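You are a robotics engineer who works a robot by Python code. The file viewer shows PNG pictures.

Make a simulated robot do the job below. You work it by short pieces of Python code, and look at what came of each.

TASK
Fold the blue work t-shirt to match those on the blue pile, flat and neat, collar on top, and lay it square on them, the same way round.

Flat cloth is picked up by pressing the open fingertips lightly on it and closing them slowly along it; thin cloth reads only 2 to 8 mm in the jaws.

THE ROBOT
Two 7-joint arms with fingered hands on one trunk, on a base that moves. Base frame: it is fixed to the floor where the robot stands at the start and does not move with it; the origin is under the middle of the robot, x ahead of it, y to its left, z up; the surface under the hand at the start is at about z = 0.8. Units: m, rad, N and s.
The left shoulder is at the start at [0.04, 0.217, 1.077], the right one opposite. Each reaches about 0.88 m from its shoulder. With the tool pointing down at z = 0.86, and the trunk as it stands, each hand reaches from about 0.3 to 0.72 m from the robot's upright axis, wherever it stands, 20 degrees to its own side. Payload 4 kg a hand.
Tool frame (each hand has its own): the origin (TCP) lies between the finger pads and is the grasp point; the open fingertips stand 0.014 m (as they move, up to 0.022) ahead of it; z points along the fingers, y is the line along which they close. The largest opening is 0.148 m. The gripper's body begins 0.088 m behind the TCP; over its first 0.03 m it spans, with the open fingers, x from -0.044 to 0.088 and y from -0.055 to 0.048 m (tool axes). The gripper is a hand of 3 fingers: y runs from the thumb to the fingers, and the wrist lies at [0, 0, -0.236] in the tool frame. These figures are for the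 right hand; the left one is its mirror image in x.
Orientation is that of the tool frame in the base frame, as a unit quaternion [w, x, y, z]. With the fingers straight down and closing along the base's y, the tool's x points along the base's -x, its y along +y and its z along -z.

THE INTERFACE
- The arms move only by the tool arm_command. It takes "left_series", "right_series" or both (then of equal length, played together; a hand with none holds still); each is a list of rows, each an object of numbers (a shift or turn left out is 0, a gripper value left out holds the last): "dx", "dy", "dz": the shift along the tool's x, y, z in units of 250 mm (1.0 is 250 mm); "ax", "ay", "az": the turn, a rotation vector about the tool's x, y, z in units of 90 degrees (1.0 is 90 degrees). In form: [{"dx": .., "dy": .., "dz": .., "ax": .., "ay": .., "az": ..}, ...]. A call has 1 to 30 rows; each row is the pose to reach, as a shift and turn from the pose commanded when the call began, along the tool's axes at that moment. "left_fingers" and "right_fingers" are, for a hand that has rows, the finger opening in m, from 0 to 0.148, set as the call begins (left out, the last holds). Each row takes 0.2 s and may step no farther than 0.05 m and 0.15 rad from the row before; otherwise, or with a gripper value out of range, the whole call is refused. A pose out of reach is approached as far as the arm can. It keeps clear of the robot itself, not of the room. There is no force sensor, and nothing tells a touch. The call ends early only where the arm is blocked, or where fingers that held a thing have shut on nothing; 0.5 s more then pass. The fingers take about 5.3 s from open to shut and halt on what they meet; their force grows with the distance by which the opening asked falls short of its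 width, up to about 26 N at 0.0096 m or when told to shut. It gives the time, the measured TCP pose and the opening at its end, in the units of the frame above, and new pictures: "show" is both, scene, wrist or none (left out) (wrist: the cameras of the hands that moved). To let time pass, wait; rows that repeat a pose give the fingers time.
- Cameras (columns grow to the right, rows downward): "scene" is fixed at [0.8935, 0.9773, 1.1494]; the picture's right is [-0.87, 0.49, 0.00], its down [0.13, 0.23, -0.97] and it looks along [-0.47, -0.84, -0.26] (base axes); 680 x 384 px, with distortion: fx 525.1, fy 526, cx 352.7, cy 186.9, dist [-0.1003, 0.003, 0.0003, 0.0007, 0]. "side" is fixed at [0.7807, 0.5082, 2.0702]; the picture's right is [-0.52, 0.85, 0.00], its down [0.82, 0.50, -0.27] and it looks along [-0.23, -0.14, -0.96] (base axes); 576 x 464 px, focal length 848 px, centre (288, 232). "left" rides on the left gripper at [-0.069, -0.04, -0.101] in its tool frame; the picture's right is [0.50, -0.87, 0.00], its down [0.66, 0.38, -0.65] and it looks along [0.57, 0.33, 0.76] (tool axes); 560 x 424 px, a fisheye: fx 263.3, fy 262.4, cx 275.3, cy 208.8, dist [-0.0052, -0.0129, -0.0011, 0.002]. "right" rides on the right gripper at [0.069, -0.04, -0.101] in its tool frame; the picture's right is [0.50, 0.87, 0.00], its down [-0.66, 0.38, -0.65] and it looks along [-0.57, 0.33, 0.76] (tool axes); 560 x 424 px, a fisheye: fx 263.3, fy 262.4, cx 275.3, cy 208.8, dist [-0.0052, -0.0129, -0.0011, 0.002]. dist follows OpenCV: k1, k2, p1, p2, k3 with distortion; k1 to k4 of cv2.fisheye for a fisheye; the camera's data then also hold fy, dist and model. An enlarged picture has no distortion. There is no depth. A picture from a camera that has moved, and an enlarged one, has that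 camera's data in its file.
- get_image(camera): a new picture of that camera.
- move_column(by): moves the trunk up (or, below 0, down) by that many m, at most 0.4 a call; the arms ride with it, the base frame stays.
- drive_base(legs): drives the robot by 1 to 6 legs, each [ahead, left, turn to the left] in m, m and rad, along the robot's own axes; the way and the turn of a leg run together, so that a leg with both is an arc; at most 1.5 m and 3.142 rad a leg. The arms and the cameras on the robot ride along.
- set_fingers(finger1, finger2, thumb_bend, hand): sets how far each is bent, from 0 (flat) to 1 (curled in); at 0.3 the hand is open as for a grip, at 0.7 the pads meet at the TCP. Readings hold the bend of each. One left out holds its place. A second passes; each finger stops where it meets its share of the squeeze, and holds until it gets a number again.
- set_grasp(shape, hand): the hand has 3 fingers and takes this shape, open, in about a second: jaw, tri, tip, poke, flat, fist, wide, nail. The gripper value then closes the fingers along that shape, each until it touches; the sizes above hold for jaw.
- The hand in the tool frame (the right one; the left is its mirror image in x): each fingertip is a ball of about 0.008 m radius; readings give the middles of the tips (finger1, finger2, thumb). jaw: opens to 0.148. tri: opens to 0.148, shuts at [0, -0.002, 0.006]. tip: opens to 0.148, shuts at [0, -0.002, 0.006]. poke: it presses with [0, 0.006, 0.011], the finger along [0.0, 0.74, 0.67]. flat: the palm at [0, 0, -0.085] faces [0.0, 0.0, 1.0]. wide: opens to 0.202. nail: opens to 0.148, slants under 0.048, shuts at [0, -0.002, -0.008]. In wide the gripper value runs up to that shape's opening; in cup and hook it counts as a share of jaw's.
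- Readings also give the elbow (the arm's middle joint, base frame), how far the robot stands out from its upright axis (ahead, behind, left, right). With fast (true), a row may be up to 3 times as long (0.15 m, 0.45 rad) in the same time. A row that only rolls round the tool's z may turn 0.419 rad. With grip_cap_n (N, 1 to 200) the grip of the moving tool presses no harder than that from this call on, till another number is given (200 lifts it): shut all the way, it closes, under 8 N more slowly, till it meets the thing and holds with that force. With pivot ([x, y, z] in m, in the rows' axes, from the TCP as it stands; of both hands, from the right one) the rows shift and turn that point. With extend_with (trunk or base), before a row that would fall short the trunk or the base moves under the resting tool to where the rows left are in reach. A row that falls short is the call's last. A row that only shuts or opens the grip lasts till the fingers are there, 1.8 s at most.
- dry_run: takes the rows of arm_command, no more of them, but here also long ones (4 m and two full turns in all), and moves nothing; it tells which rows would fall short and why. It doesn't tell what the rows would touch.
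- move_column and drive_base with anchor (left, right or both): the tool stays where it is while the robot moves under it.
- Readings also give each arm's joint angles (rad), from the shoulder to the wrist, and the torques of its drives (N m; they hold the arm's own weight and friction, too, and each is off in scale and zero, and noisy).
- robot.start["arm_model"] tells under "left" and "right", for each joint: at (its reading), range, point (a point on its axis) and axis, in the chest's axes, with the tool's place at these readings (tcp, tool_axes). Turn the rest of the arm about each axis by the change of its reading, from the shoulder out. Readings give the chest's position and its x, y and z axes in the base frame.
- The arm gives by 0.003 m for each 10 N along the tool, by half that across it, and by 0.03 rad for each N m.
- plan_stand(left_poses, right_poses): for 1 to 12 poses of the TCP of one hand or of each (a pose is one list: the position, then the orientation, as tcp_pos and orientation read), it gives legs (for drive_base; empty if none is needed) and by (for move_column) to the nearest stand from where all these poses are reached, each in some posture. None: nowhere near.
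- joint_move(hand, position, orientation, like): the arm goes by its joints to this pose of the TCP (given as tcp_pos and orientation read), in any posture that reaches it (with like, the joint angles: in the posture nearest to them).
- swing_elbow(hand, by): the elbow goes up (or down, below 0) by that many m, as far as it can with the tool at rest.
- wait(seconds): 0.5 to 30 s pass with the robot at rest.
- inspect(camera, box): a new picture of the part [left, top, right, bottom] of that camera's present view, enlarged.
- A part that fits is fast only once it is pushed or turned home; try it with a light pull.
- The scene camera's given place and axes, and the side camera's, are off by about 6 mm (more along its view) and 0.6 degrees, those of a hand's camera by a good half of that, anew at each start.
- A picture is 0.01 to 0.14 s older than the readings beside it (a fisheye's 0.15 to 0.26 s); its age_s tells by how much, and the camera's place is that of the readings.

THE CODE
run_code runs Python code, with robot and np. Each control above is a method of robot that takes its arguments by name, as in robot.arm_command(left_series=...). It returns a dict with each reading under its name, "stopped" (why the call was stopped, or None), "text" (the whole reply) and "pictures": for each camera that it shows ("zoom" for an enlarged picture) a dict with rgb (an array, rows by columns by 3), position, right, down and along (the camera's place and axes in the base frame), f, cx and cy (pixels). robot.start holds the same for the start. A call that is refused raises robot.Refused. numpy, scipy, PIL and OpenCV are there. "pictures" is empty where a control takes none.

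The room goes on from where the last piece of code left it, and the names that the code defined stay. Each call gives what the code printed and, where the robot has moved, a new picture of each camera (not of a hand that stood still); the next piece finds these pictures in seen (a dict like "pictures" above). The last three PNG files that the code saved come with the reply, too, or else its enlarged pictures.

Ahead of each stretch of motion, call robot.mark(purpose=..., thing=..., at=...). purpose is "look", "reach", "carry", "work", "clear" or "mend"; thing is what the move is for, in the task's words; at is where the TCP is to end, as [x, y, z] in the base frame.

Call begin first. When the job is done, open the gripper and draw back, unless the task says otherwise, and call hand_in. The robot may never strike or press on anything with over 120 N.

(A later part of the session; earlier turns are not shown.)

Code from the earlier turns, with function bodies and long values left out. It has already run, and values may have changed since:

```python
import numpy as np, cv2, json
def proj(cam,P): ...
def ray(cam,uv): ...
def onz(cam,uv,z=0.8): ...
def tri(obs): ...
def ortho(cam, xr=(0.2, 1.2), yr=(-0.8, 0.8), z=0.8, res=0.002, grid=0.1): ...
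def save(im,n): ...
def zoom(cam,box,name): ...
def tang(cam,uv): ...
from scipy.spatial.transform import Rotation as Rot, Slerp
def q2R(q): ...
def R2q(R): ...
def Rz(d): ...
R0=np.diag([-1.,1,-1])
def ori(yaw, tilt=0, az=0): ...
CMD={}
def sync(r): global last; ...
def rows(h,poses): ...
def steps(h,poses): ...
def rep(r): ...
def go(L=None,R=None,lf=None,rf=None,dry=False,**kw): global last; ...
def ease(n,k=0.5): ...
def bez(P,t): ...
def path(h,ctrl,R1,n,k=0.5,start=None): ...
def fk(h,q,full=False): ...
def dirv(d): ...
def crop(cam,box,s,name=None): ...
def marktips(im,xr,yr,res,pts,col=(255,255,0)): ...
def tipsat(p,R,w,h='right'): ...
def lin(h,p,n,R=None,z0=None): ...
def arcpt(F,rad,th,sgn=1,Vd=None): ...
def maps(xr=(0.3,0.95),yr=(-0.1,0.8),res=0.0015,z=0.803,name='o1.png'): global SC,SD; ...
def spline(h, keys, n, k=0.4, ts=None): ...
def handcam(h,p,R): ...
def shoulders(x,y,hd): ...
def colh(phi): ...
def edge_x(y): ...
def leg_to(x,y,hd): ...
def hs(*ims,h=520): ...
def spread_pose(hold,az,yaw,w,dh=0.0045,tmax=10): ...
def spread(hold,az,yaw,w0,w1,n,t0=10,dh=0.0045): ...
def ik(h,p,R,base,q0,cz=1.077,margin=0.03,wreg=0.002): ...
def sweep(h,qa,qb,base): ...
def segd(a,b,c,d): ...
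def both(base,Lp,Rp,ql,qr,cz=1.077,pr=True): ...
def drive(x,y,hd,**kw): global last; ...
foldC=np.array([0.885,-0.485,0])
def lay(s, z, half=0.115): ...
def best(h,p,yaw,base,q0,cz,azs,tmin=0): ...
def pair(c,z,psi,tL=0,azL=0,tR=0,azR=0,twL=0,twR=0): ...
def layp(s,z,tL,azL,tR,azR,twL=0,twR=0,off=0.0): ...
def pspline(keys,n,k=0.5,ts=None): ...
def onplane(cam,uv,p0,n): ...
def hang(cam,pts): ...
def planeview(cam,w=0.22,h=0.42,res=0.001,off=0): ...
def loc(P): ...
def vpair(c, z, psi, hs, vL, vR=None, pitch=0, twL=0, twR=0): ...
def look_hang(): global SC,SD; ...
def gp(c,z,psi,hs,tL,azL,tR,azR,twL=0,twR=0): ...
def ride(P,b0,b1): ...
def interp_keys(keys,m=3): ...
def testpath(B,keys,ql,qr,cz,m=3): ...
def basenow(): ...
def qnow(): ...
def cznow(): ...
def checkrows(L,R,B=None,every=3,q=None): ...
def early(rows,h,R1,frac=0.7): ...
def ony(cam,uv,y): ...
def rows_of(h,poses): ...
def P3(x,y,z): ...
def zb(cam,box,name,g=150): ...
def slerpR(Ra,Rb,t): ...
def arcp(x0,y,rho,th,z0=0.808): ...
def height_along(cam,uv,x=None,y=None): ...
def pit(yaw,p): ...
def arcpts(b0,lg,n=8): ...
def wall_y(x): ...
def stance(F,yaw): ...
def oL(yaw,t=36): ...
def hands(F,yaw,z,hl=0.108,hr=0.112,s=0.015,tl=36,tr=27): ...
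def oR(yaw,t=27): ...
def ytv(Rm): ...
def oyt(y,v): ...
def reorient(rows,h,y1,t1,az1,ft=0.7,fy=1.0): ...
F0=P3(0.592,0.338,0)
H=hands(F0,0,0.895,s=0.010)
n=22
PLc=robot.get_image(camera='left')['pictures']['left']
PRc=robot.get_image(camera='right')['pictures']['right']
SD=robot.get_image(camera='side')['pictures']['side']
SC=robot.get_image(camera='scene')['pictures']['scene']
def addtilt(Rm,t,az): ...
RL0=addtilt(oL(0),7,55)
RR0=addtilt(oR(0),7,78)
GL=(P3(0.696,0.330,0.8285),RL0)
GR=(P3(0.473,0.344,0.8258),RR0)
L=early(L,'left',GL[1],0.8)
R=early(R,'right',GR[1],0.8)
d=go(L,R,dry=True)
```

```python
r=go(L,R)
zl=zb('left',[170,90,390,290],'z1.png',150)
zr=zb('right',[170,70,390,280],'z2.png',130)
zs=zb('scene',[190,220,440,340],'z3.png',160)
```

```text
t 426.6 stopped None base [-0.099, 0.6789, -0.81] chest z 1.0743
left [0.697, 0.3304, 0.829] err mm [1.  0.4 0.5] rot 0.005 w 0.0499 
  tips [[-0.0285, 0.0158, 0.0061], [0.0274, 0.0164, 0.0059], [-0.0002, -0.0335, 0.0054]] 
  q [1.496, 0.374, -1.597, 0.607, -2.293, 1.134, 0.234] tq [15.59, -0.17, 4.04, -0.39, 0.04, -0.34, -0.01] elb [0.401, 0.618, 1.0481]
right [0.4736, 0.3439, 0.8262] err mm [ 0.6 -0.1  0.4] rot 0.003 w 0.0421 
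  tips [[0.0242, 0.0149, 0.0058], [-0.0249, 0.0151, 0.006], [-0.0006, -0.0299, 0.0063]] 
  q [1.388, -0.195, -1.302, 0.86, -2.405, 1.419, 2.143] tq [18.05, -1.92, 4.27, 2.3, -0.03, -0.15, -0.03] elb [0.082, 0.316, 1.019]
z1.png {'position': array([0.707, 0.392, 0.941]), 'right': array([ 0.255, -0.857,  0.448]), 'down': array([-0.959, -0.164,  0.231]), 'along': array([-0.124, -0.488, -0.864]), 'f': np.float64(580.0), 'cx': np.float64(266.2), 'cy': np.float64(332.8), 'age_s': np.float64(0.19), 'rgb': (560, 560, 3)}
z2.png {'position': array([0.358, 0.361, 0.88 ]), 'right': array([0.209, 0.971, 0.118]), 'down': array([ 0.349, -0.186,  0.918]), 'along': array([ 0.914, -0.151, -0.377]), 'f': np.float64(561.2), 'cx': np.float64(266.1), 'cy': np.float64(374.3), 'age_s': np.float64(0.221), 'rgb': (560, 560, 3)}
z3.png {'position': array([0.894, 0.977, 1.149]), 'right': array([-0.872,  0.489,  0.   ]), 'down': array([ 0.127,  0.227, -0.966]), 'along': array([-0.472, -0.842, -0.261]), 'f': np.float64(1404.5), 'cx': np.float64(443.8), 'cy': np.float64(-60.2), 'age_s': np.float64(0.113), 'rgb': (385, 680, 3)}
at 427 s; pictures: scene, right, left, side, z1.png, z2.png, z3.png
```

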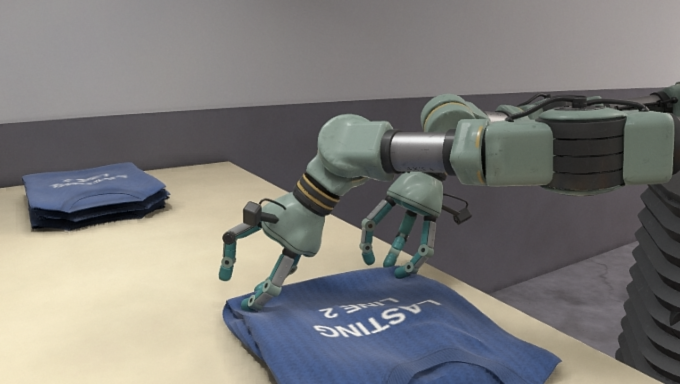

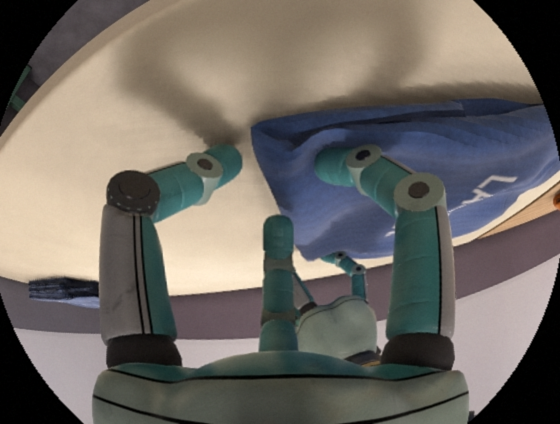

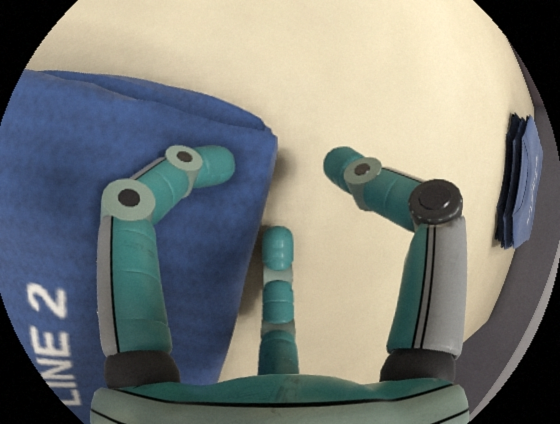

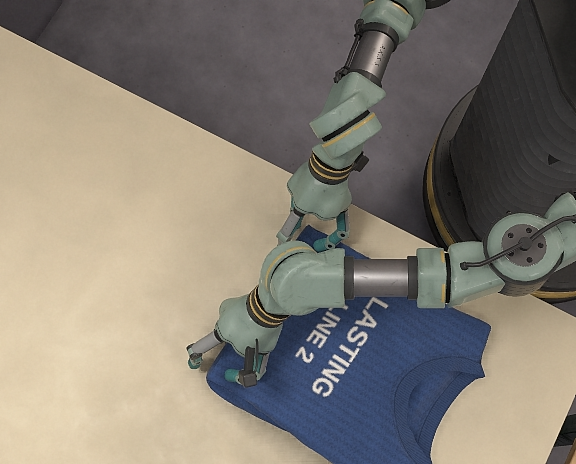

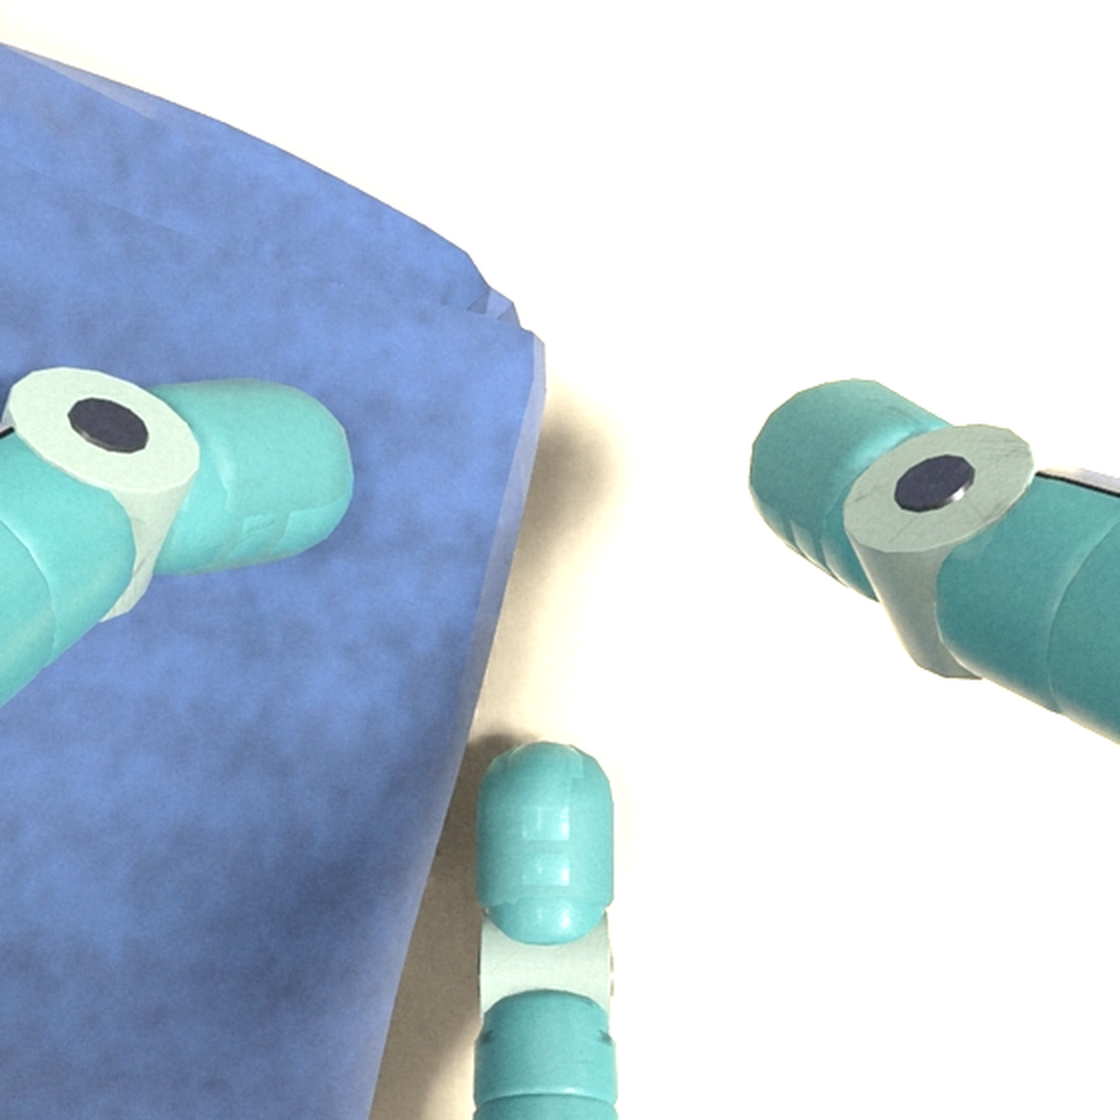

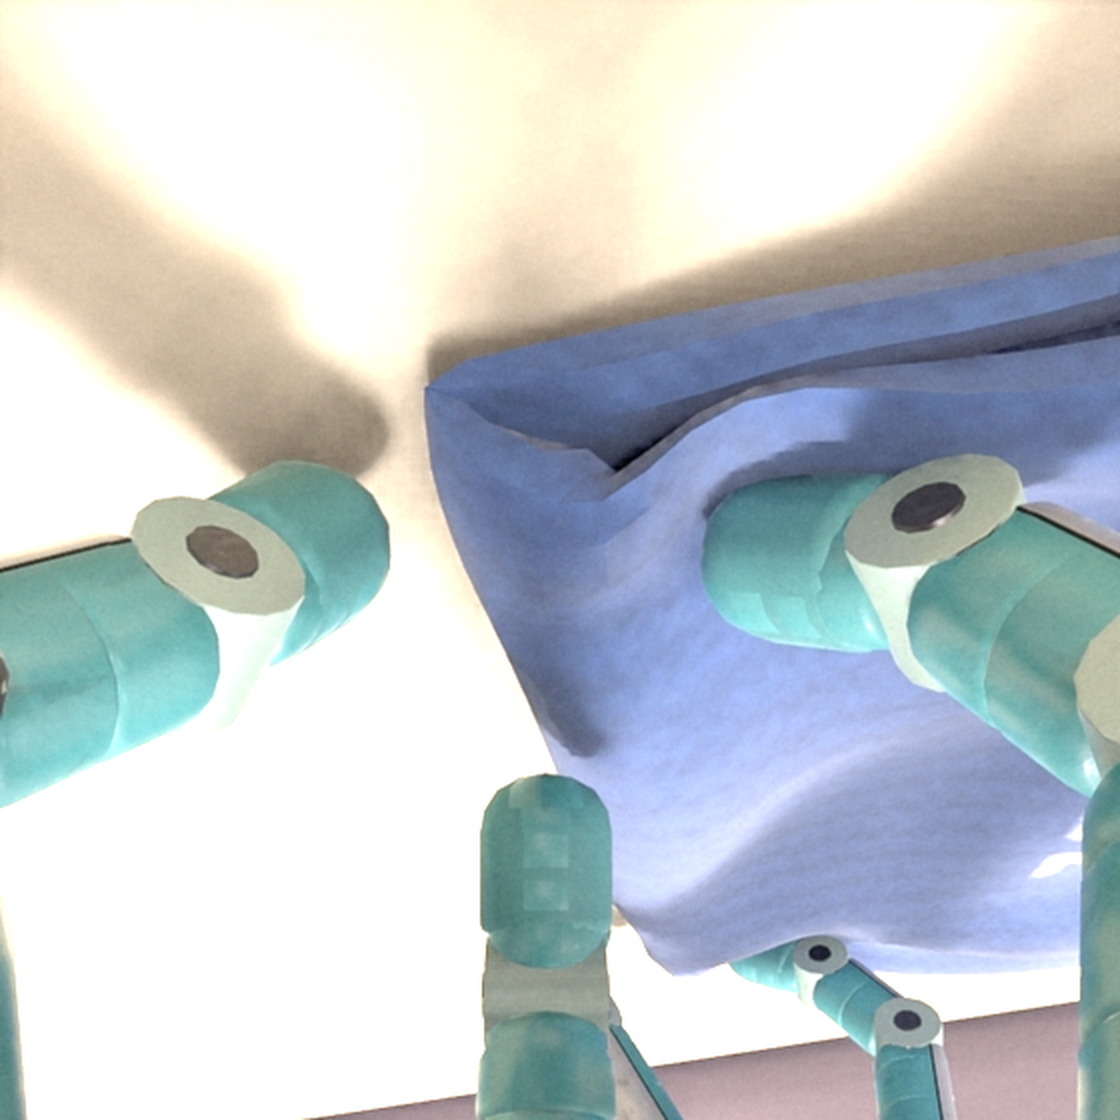

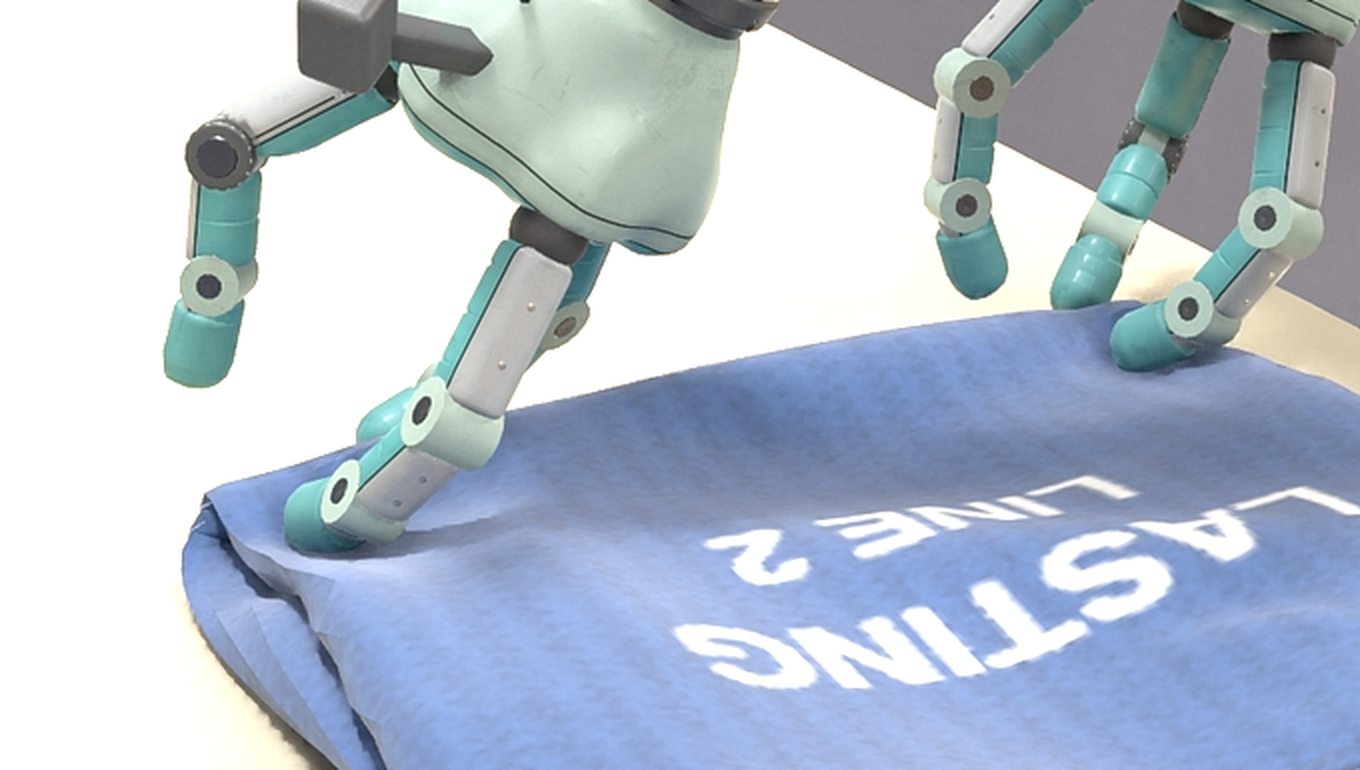

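```python
pl=CMD['left'][0]; pr_=CMD['right'][0]
L=lin('left',P3(0.699,0.342,0.8205),8); R=lin('right',P3(0.473,0.351,0.8203),7); R.append(R[-1])
r=go(L,R,lf=0,rf=0)
zl=zb('left',[170,90,390,290],'z1.png',150)
zr=zb('right',[170,70,390,280],'z2.png',130)
zs=zb('scene',[190,220,440,340],'z3.png',160)
```

```text
t 429.0 stopped None base [-0.099, 0.6789, -0.81] chest z 1.0743
left [0.6991, 0.3419, 0.8228] err mm [ 0.1 -0.1  2.3] rot 0.007 w 0.0 
  tips [[-0.0076, 0.0017, 0.0059], [0.0112, 0.0059, 0.0086], [-0.0002, -0.0042, 0.0062]] 
  q [1.485, 0.419, -1.602, 0.674, -2.307, 1.129, 0.267] tq [13.9, 0.86, 3.72, -0.58, 0.0, -0.07, 0.02] elb [0.409, 0.633, 1.045]
right [0.4734, 0.3513, 0.8223] err mm [0.4 0.3 2. ] rot 0.004 w 0.0 
  tips [[0.0086, 0.0064, 0.0056], [-0.0056, 0.0012, 0.0065], [0.0006, -0.0066, 0.0042]] 
  q [1.379, -0.201, -1.309, 0.873, -2.417, 1.414, 2.164] tq [16.83, -1.9, 3.84, 2.51, 0.05, 0.26, 0.09] elb [0.082, 0.318, 1.015]
z1.png {'position': array([0.709, 0.404, 0.935]), 'right': array([ 0.255, -0.856,  0.451]), 'down': array([-0.959, -0.164,  0.231]), 'along': array([-0.124, -0.491, -0.862]), 'f': np.float64(580.0), 'cx': np.float64(266.2), 'cy': np.float64(332.8), 'age_s': np.float64(0.177), 'rgb': (560, 560, 3)}
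z2.png {'position': array([0.358, 0.369, 0.876]), 'right': array([0.207, 0.971, 0.116]), 'down': array([ 0.347, -0.184,  0.92 ]), 'along': array([ 0.915, -0.15 , -0.375]), 'f': np.float64(561.2), 'cx': np.float64(266.1), 'cy': np.float64(374.3), 'age_s': np.float64(0.208), 'rgb': (560, 560, 3)}
z3.png {'position': array([0.894, 0.977, 1.149]), 'right': array([-0.872,  0.489,  0.   ]), 'down': array([ 0.127,  0.227, -0.966]), 'along': array([-0.472, -0.842, -0.261]), 'f': np.float64(1404.5), 'cx': np.float64(443.8), 'cy': np.float64(-60.2), 'age_s': np.float64(0.133), 'rgb': (385, 680, 3)}
at 429 s; pictures: scene, right, left, side, z1.png, z2.png, z3.png
```

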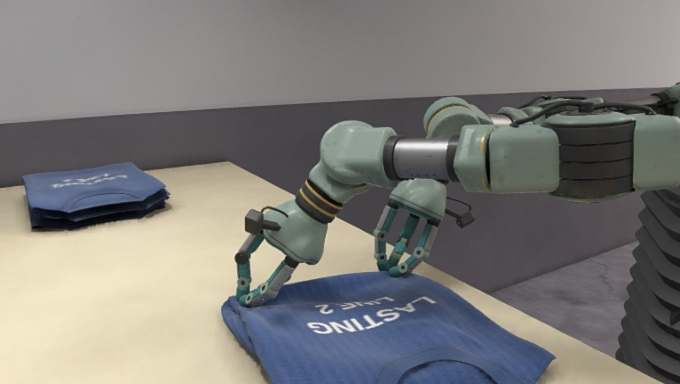

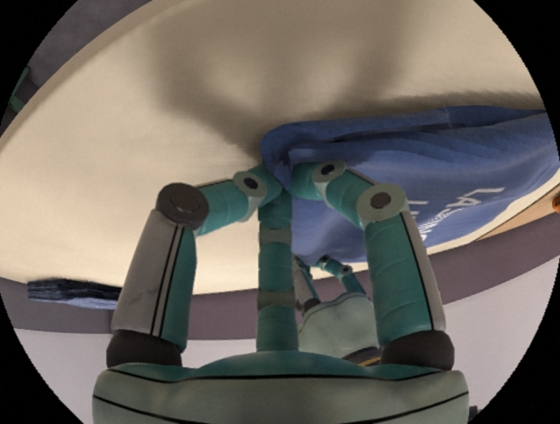

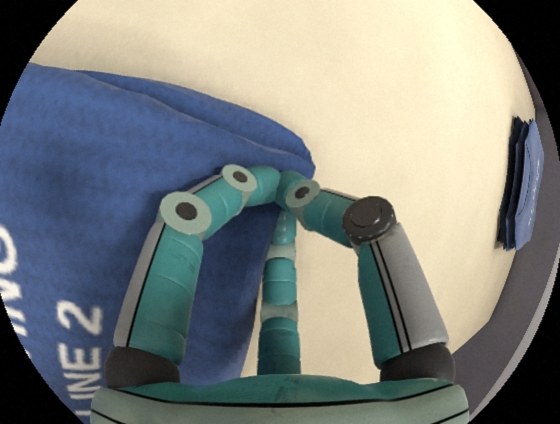

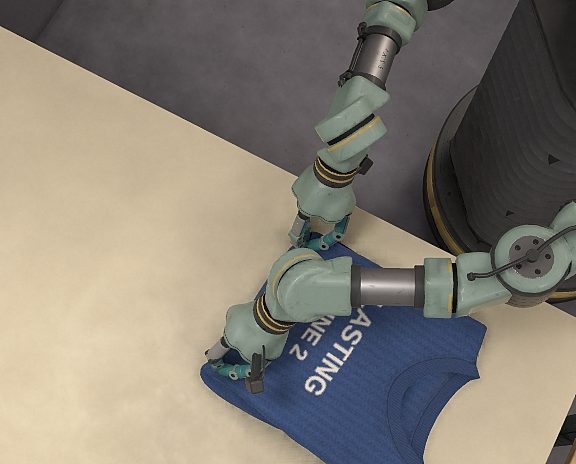

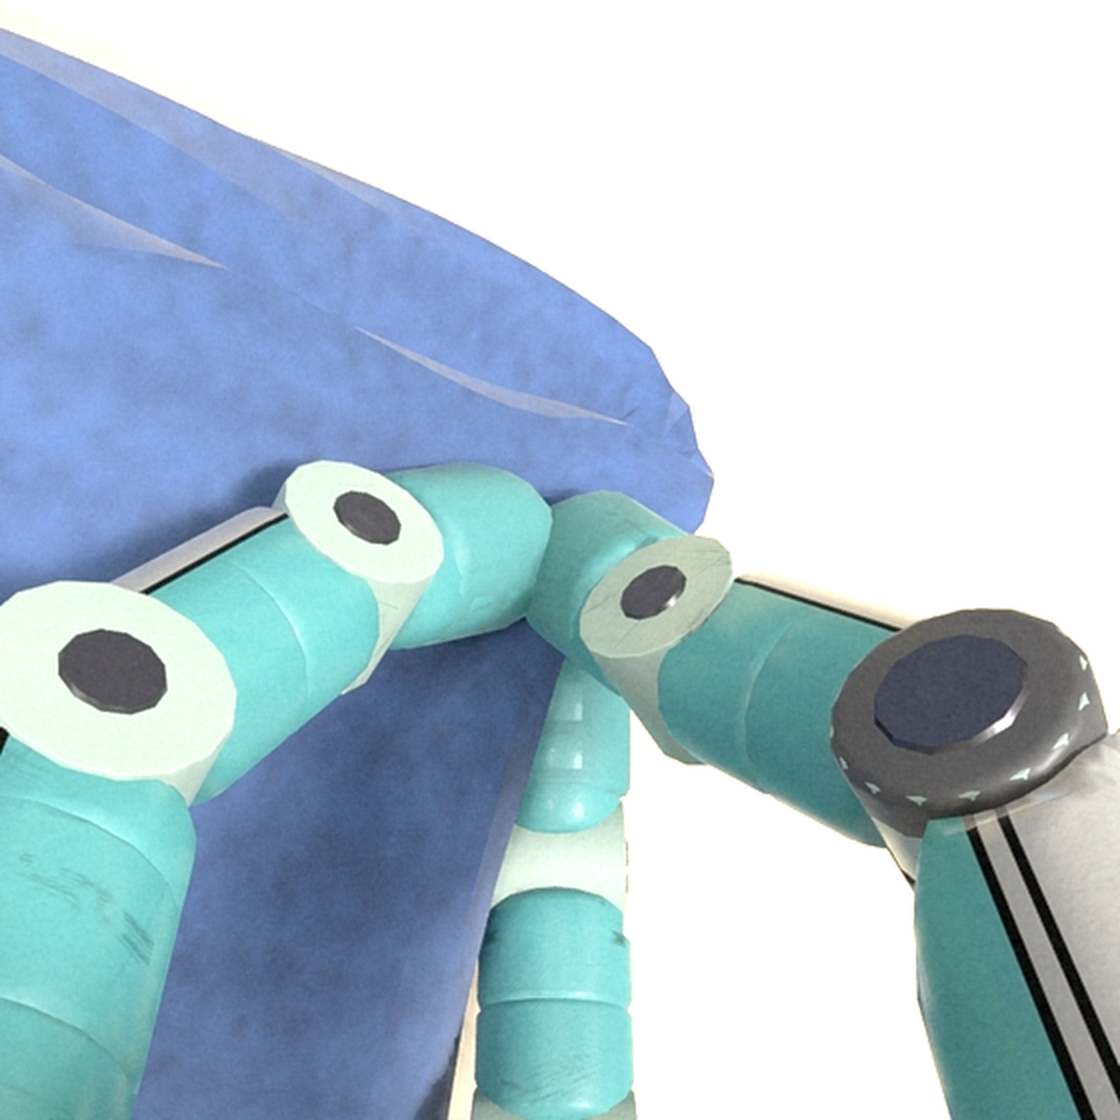

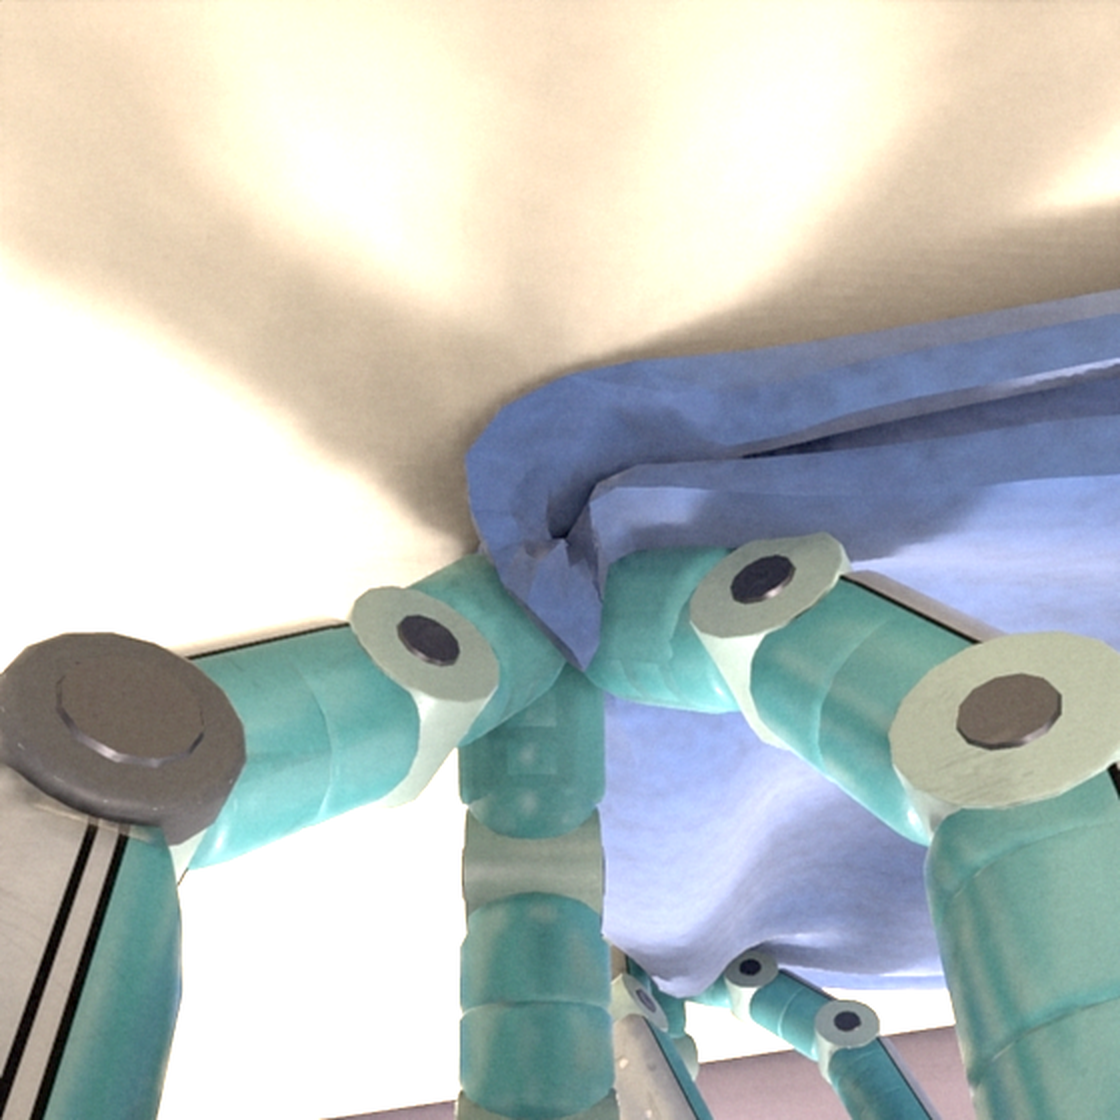

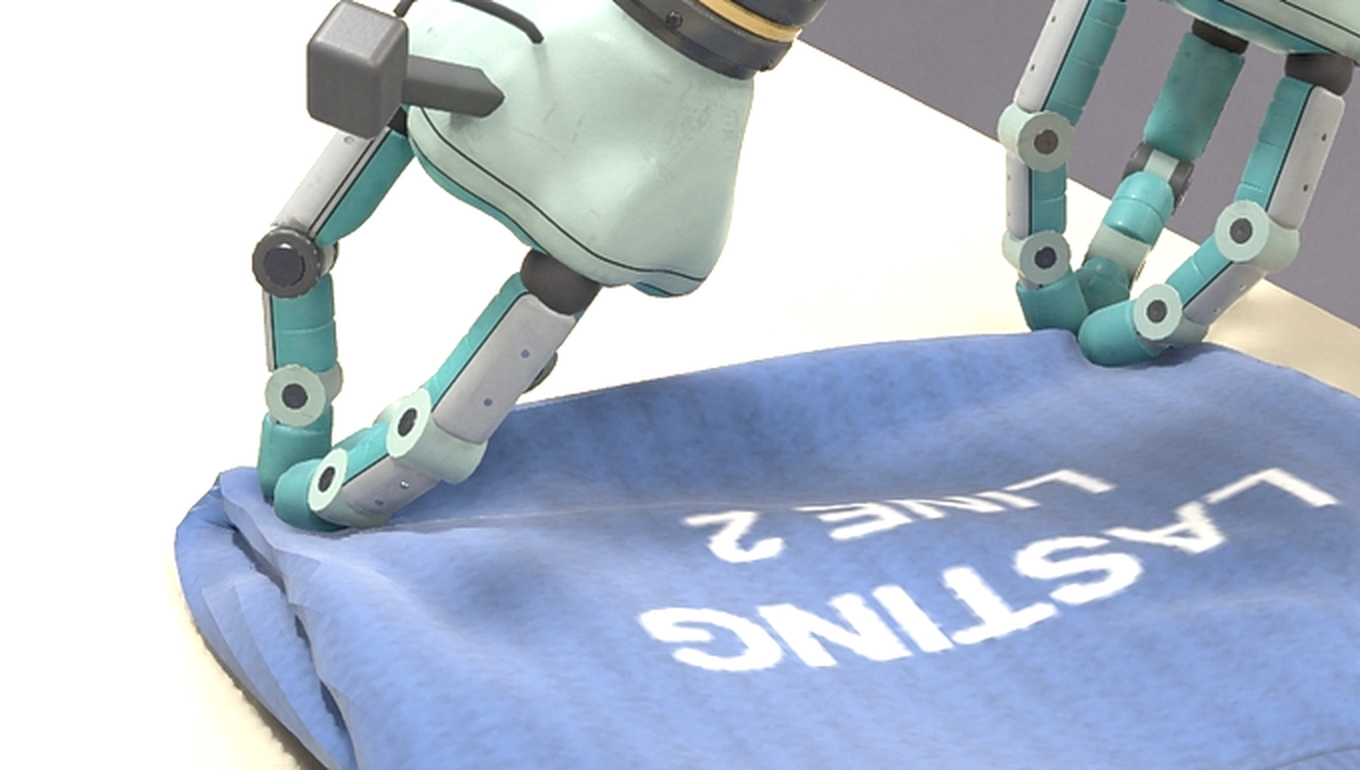

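```python
robot.mark(purpose='carry',thing='folded blue t-shirt onto the blue pile',at=[0.994,-0.46,0.875])
L=path('left',[P3(0.700,0.340,0.838),P3(0.702,0.330,0.846)],CMD['left'][1],3); R=path('right',[P3(0.473,0.349,0.838),P3(0.472,0.338,0.846)],CMD['right'][1],3)
checkrows(L,R)
r=go(L,R)
zl=zb('left',[170,90,390,290],'z1.png',150)
zr=zb('right',[170,70,390,330],'z2.png',130)
zs=zb('scene',[190,220,440,340],'z3.png',160)
```

```text
L 0.0 0.0 [ 1.51  0.31 -1.57  0.45 -2.25  1.13  0.12] R 0.0 0.0 [ 1.42 -0.19 -1.29  0.83 -2.38  1.44  2.1 ] gap 0.176 elbR [0.08 0.32 1.03]
t 430.8 stopped None base [-0.099, 0.6789, -0.81] chest z 1.0742
left [0.7026, 0.3299, 0.8459] err mm [ 0.6 -0.1 -0.1] rot 0.006 w 0.0 
  tips [[-0.007, 0.0032, 0.006], [0.0104, 0.0056, 0.007], [-0.0003, -0.0041, 0.0059]] 
  q [1.522, 0.36, -1.592, 0.56, -2.267, 1.152, 0.176] tq [17.15, 0.47, 4.18, -0.25, -0.35, -0.45, 0.06] elb [0.399, 0.613, 1.057]
right [0.4722, 0.338, 0.8461] err mm [0.2 0.  0.1] rot 0.005 w 0.0 
  tips [[0.0086, 0.0064, 0.0056], [-0.0056, 0.0012, 0.0065], [0.0006, -0.0066, 0.0042]] 
  q [1.424, -0.183, -1.297, 0.871, -2.388, 1.45, 2.129] tq [19.57, -0.95, 4.81, 2.74, -0.01, -0.14, 0.1] elb [0.081, 0.311, 1.031]
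z1.png {'position': array([0.713, 0.392, 0.958]), 'right': array([ 0.255, -0.857,  0.448]), 'down': array([-0.959, -0.164,  0.232]), 'along': array([-0.125, -0.489, -0.863]), 'f': np.float64(580.0), 'cx': np.float64(266.2), 'cy': np.float64(332.8), 'age_s': np.float64(0.204), 'rgb': (560, 560, 3)}
z2.png {'position': array([0.357, 0.355, 0.9  ]), 'right': array([0.208, 0.971, 0.116]), 'down': array([ 0.349, -0.185,  0.919]), 'along': array([ 0.914, -0.151, -0.378]), 'f': np.float64(476.6), 'cx': np.float64(268.1), 'cy': np.float64(302.9), 'age_s': np.float64(0.217), 'rgb': (560, 560, 3)}
z3.png {'position': array([0.894, 0.977, 1.149]), 'right': array([-0.872,  0.489,  0.   ]), 'down': array([ 0.127,  0.227, -0.966]), 'along': array([-0.472, -0.842, -0.261]), 'f': np.float64(1404.5), 'cx': np.float64(443.8), 'cy': np.float64(-60.2), 'age_s': np.float64(0.117), 'rgb': (385, 680, 3)}
at 433 s; pictures: scene, right, left, side, z1.png, z2.png, z3.png
```

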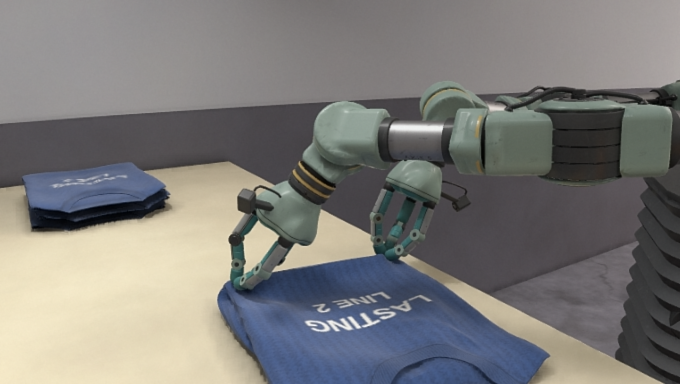

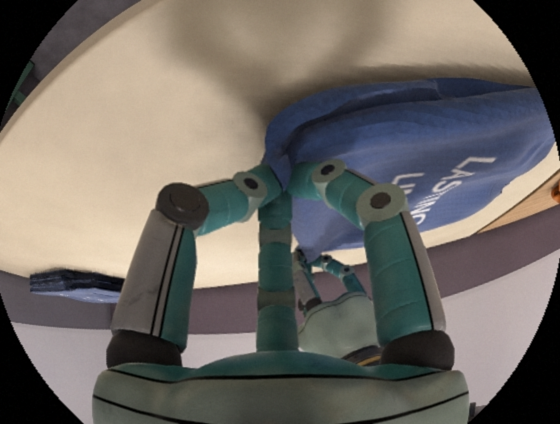

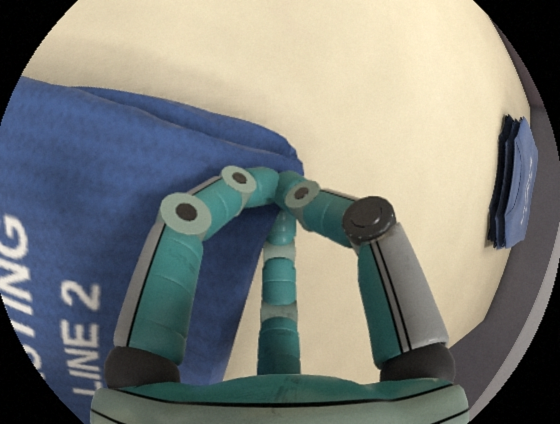

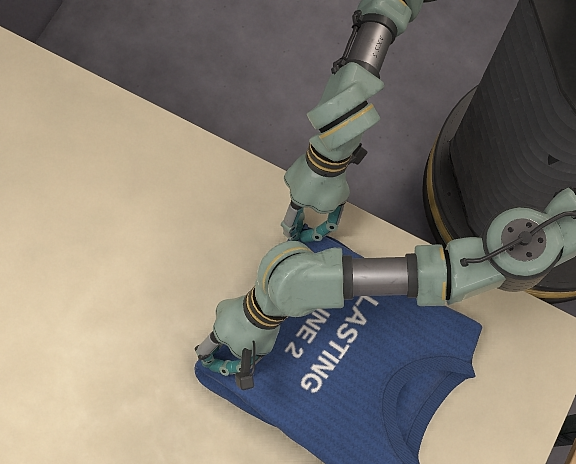

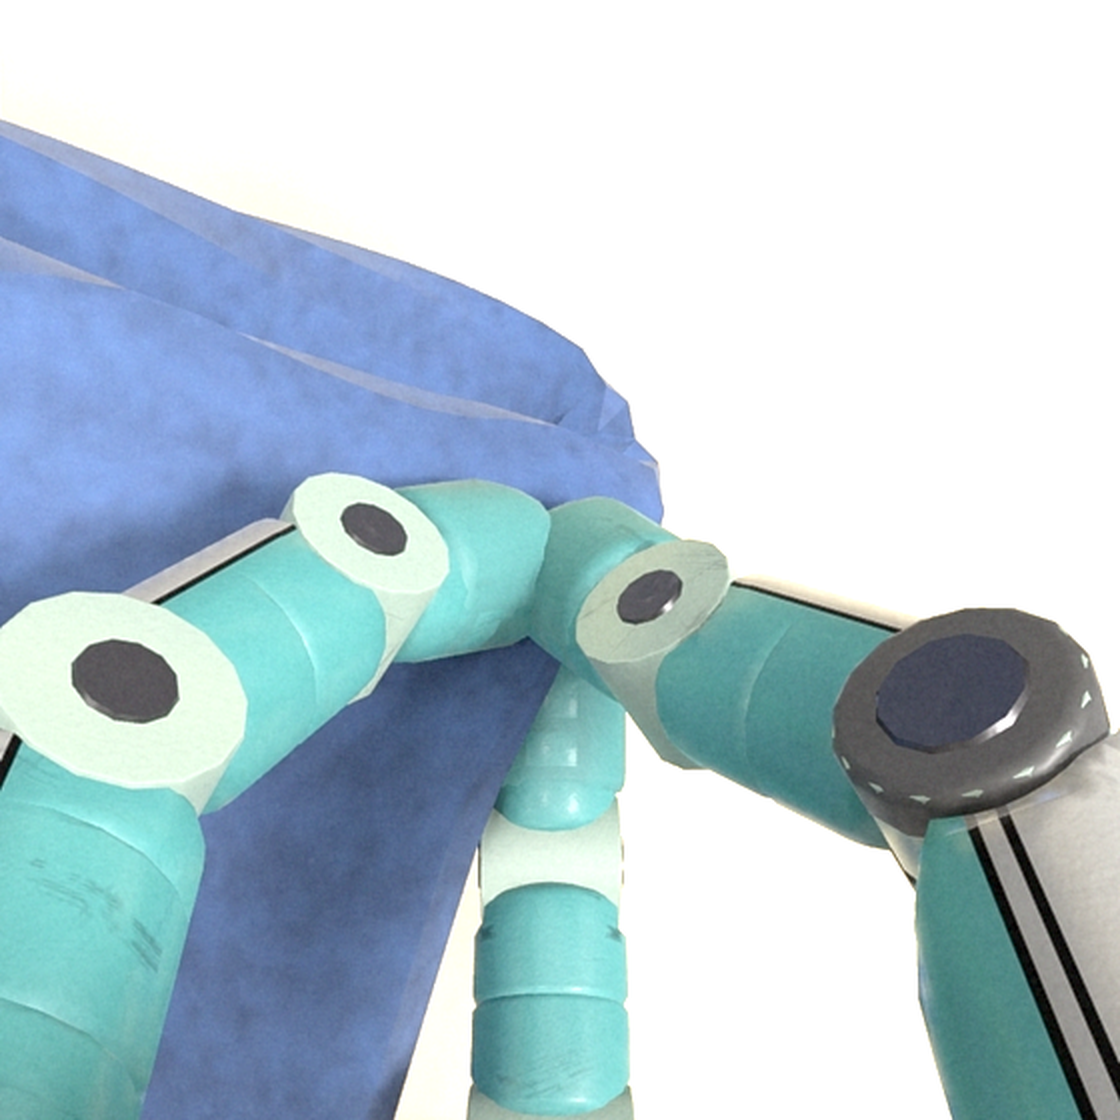

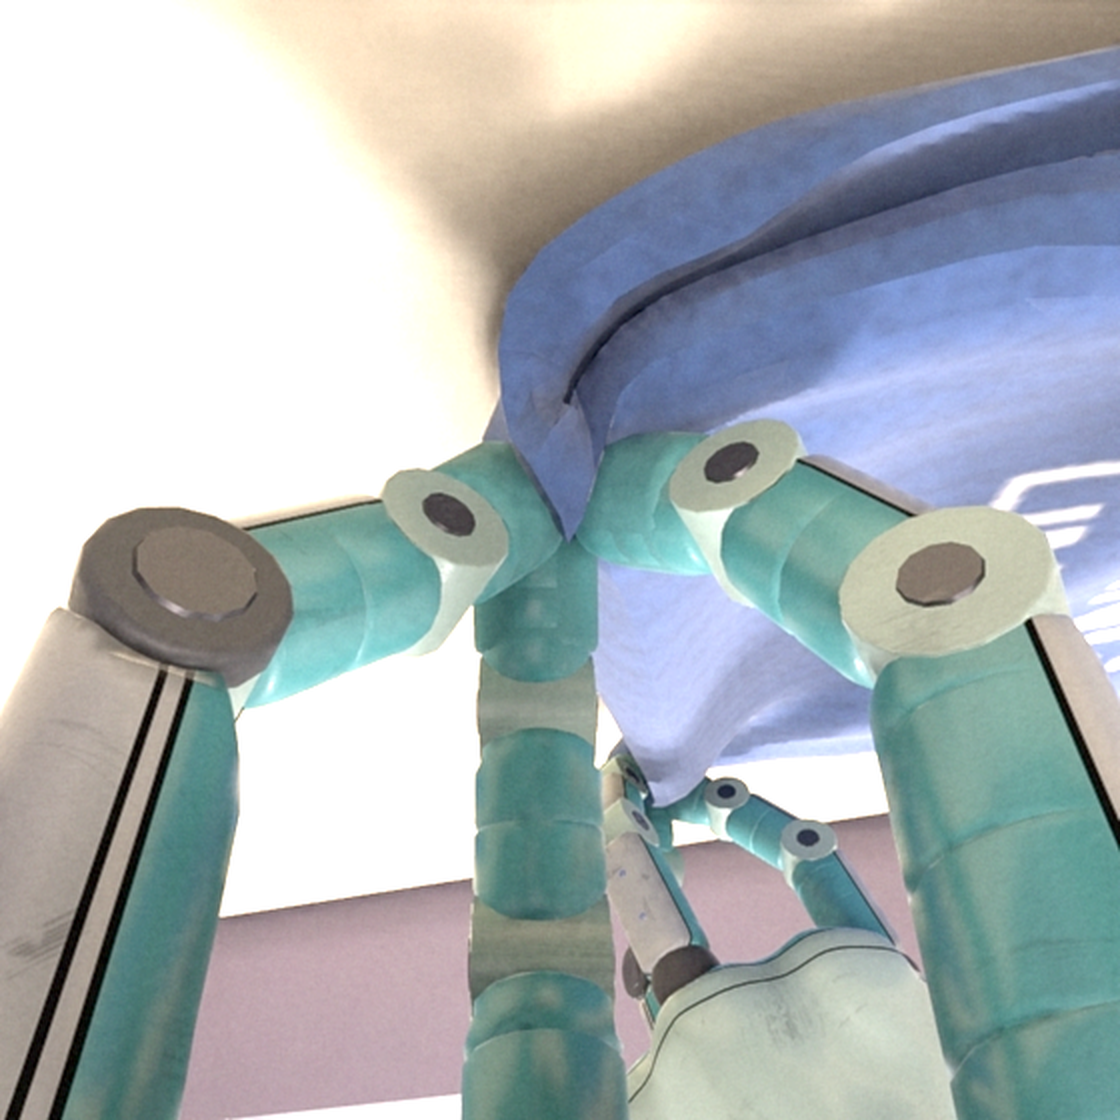

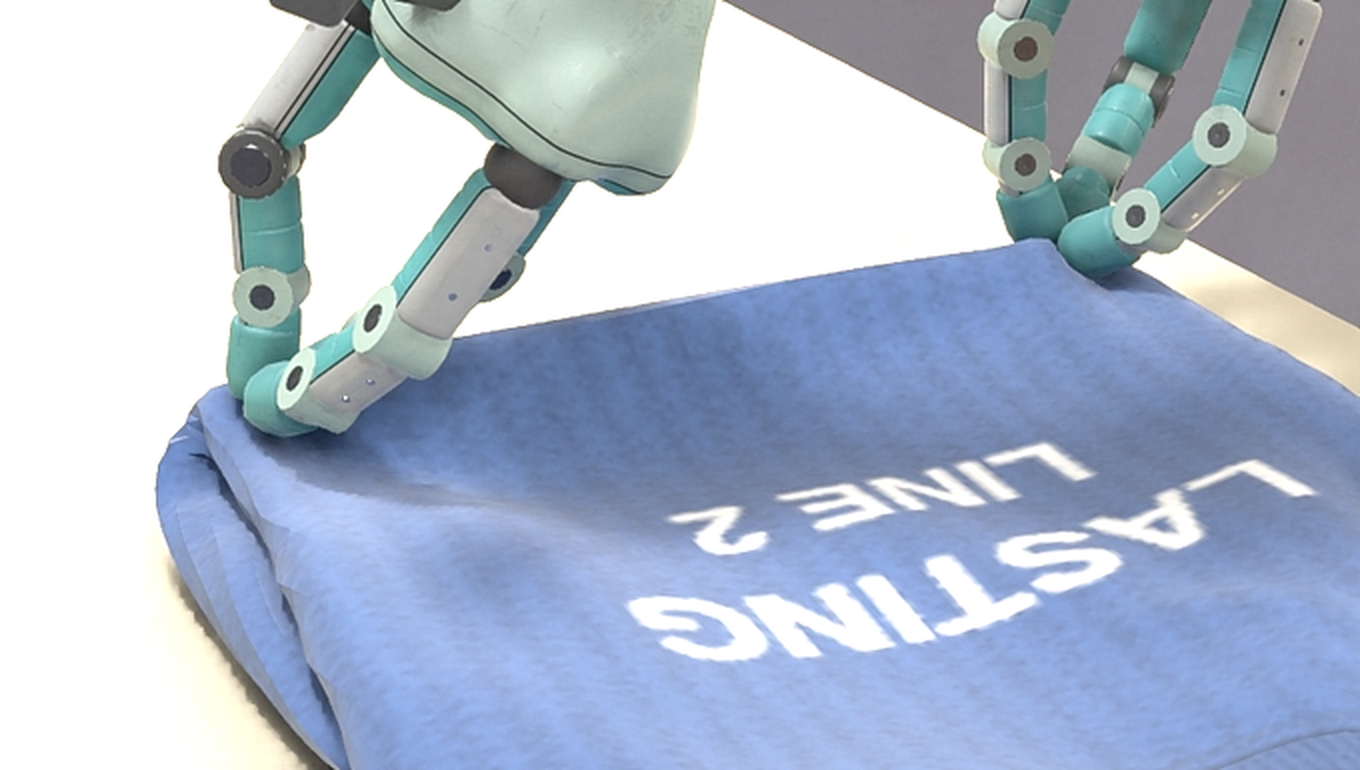

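```python
bG=basenow(); FG=P3(0.585,0.325,0); dG=FG-P3(bG[0],bG[1],0)
def stance(F,yaw,ext=0.0):
    d=Rz(yaw)@(dG+P3(ext,0,0)); return (F[0]-d[0],F[1]-d[1],bG[2]+yaw)
Sa=stance((0.672,0.185),15); S1=stance((0.812,-0.02),11); print(Sa,S1,stance(foldC,7.2))
lg=leg_to(*Sa)
for b in arcpts(bG,lg,4): print(np.round(b,3), round(edge_x(b[1])-colh(b[2]-3.2)-b[0],3), ride((FG,np.eye(3)),bG,b)[0].round(3))
r=drive(*Sa)
maps((0.4,1.05),(-0.15,0.7),0.0012,0.82,'o1.png')
zs=zb('scene',[60,190,480,384],'z3.png',160)
```

```text
(np.float64(-0.08028932524350463), np.float64(0.349808923073577), np.float64(-31.409581405596683)) (np.float64(0.07303970305803864), np.float64(0.19688450738457164), np.float64(-35.40958140559668)) (np.float64(0.16203811294249004), np.float64(-0.2196185389627905), np.float64(-39.20958140559668))
[ -0.102   0.596 -42.66 ] 0.235 [0.603 0.288 0.   ]
[ -0.1     0.514 -38.91 ] 0.234 [0.624 0.252 0.   ]
[ -0.093   0.431 -35.16 ] 0.229 [0.647 0.218 0.   ]
[ -0.08   0.35 -31.41] 0.22 [0.672 0.185 0.   ]
t 436.3 stopped None base [-0.0871, 0.3513, -0.546] chest z 1.0742
left [0.7841, 0.2218, 0.846] err mm [0. 0. 0.] rot 0.0 w 0.0 
  tips [[-0.007, 0.0032, 0.006], [0.0104, 0.0056, 0.007], [-0.0003, -0.0041, 0.0059]] 
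  q [1.522, 0.358, -1.595, 0.56, -2.269, 1.154, 0.176] tq [16.77, 1.03, 3.86, -0.4, -0.43, -0.4, 0.08] elb [0.417, 0.417, 1.057]
right [0.5595, 0.17, 0.8456] err mm [0. 0. 0.] rot 0.0 w 0.0 
  tips [[0.0086, 0.0064, 0.0056], [-0.0056, 0.0012, 0.0065], [0.0006, -0.0066, 0.0042]] 
  q [1.424, -0.183, -1.297, 0.869, -2.388, 1.449, 2.129] tq [19.43, -1.46, 5.06, 2.78, -0.04, -0.06, 0.09] elb [0.188, 0.044, 1.031]
z3.png {'position': array([0.894, 0.977, 1.149]), 'right': array([-0.872,  0.489,  0.   ]), 'down': array([ 0.127,  0.227, -0.966]), 'along': array([-0.472, -0.842, -0.261]), 'f': np.float64(814.9), 'cx': np.float64(478.4), 'cy': np.float64(51.1), 'age_s': np.float64(0.131), 'rgb': (385, 680, 3)}
at 436 s; pictures: scene, right, left, side, o1.png, z3.png
```

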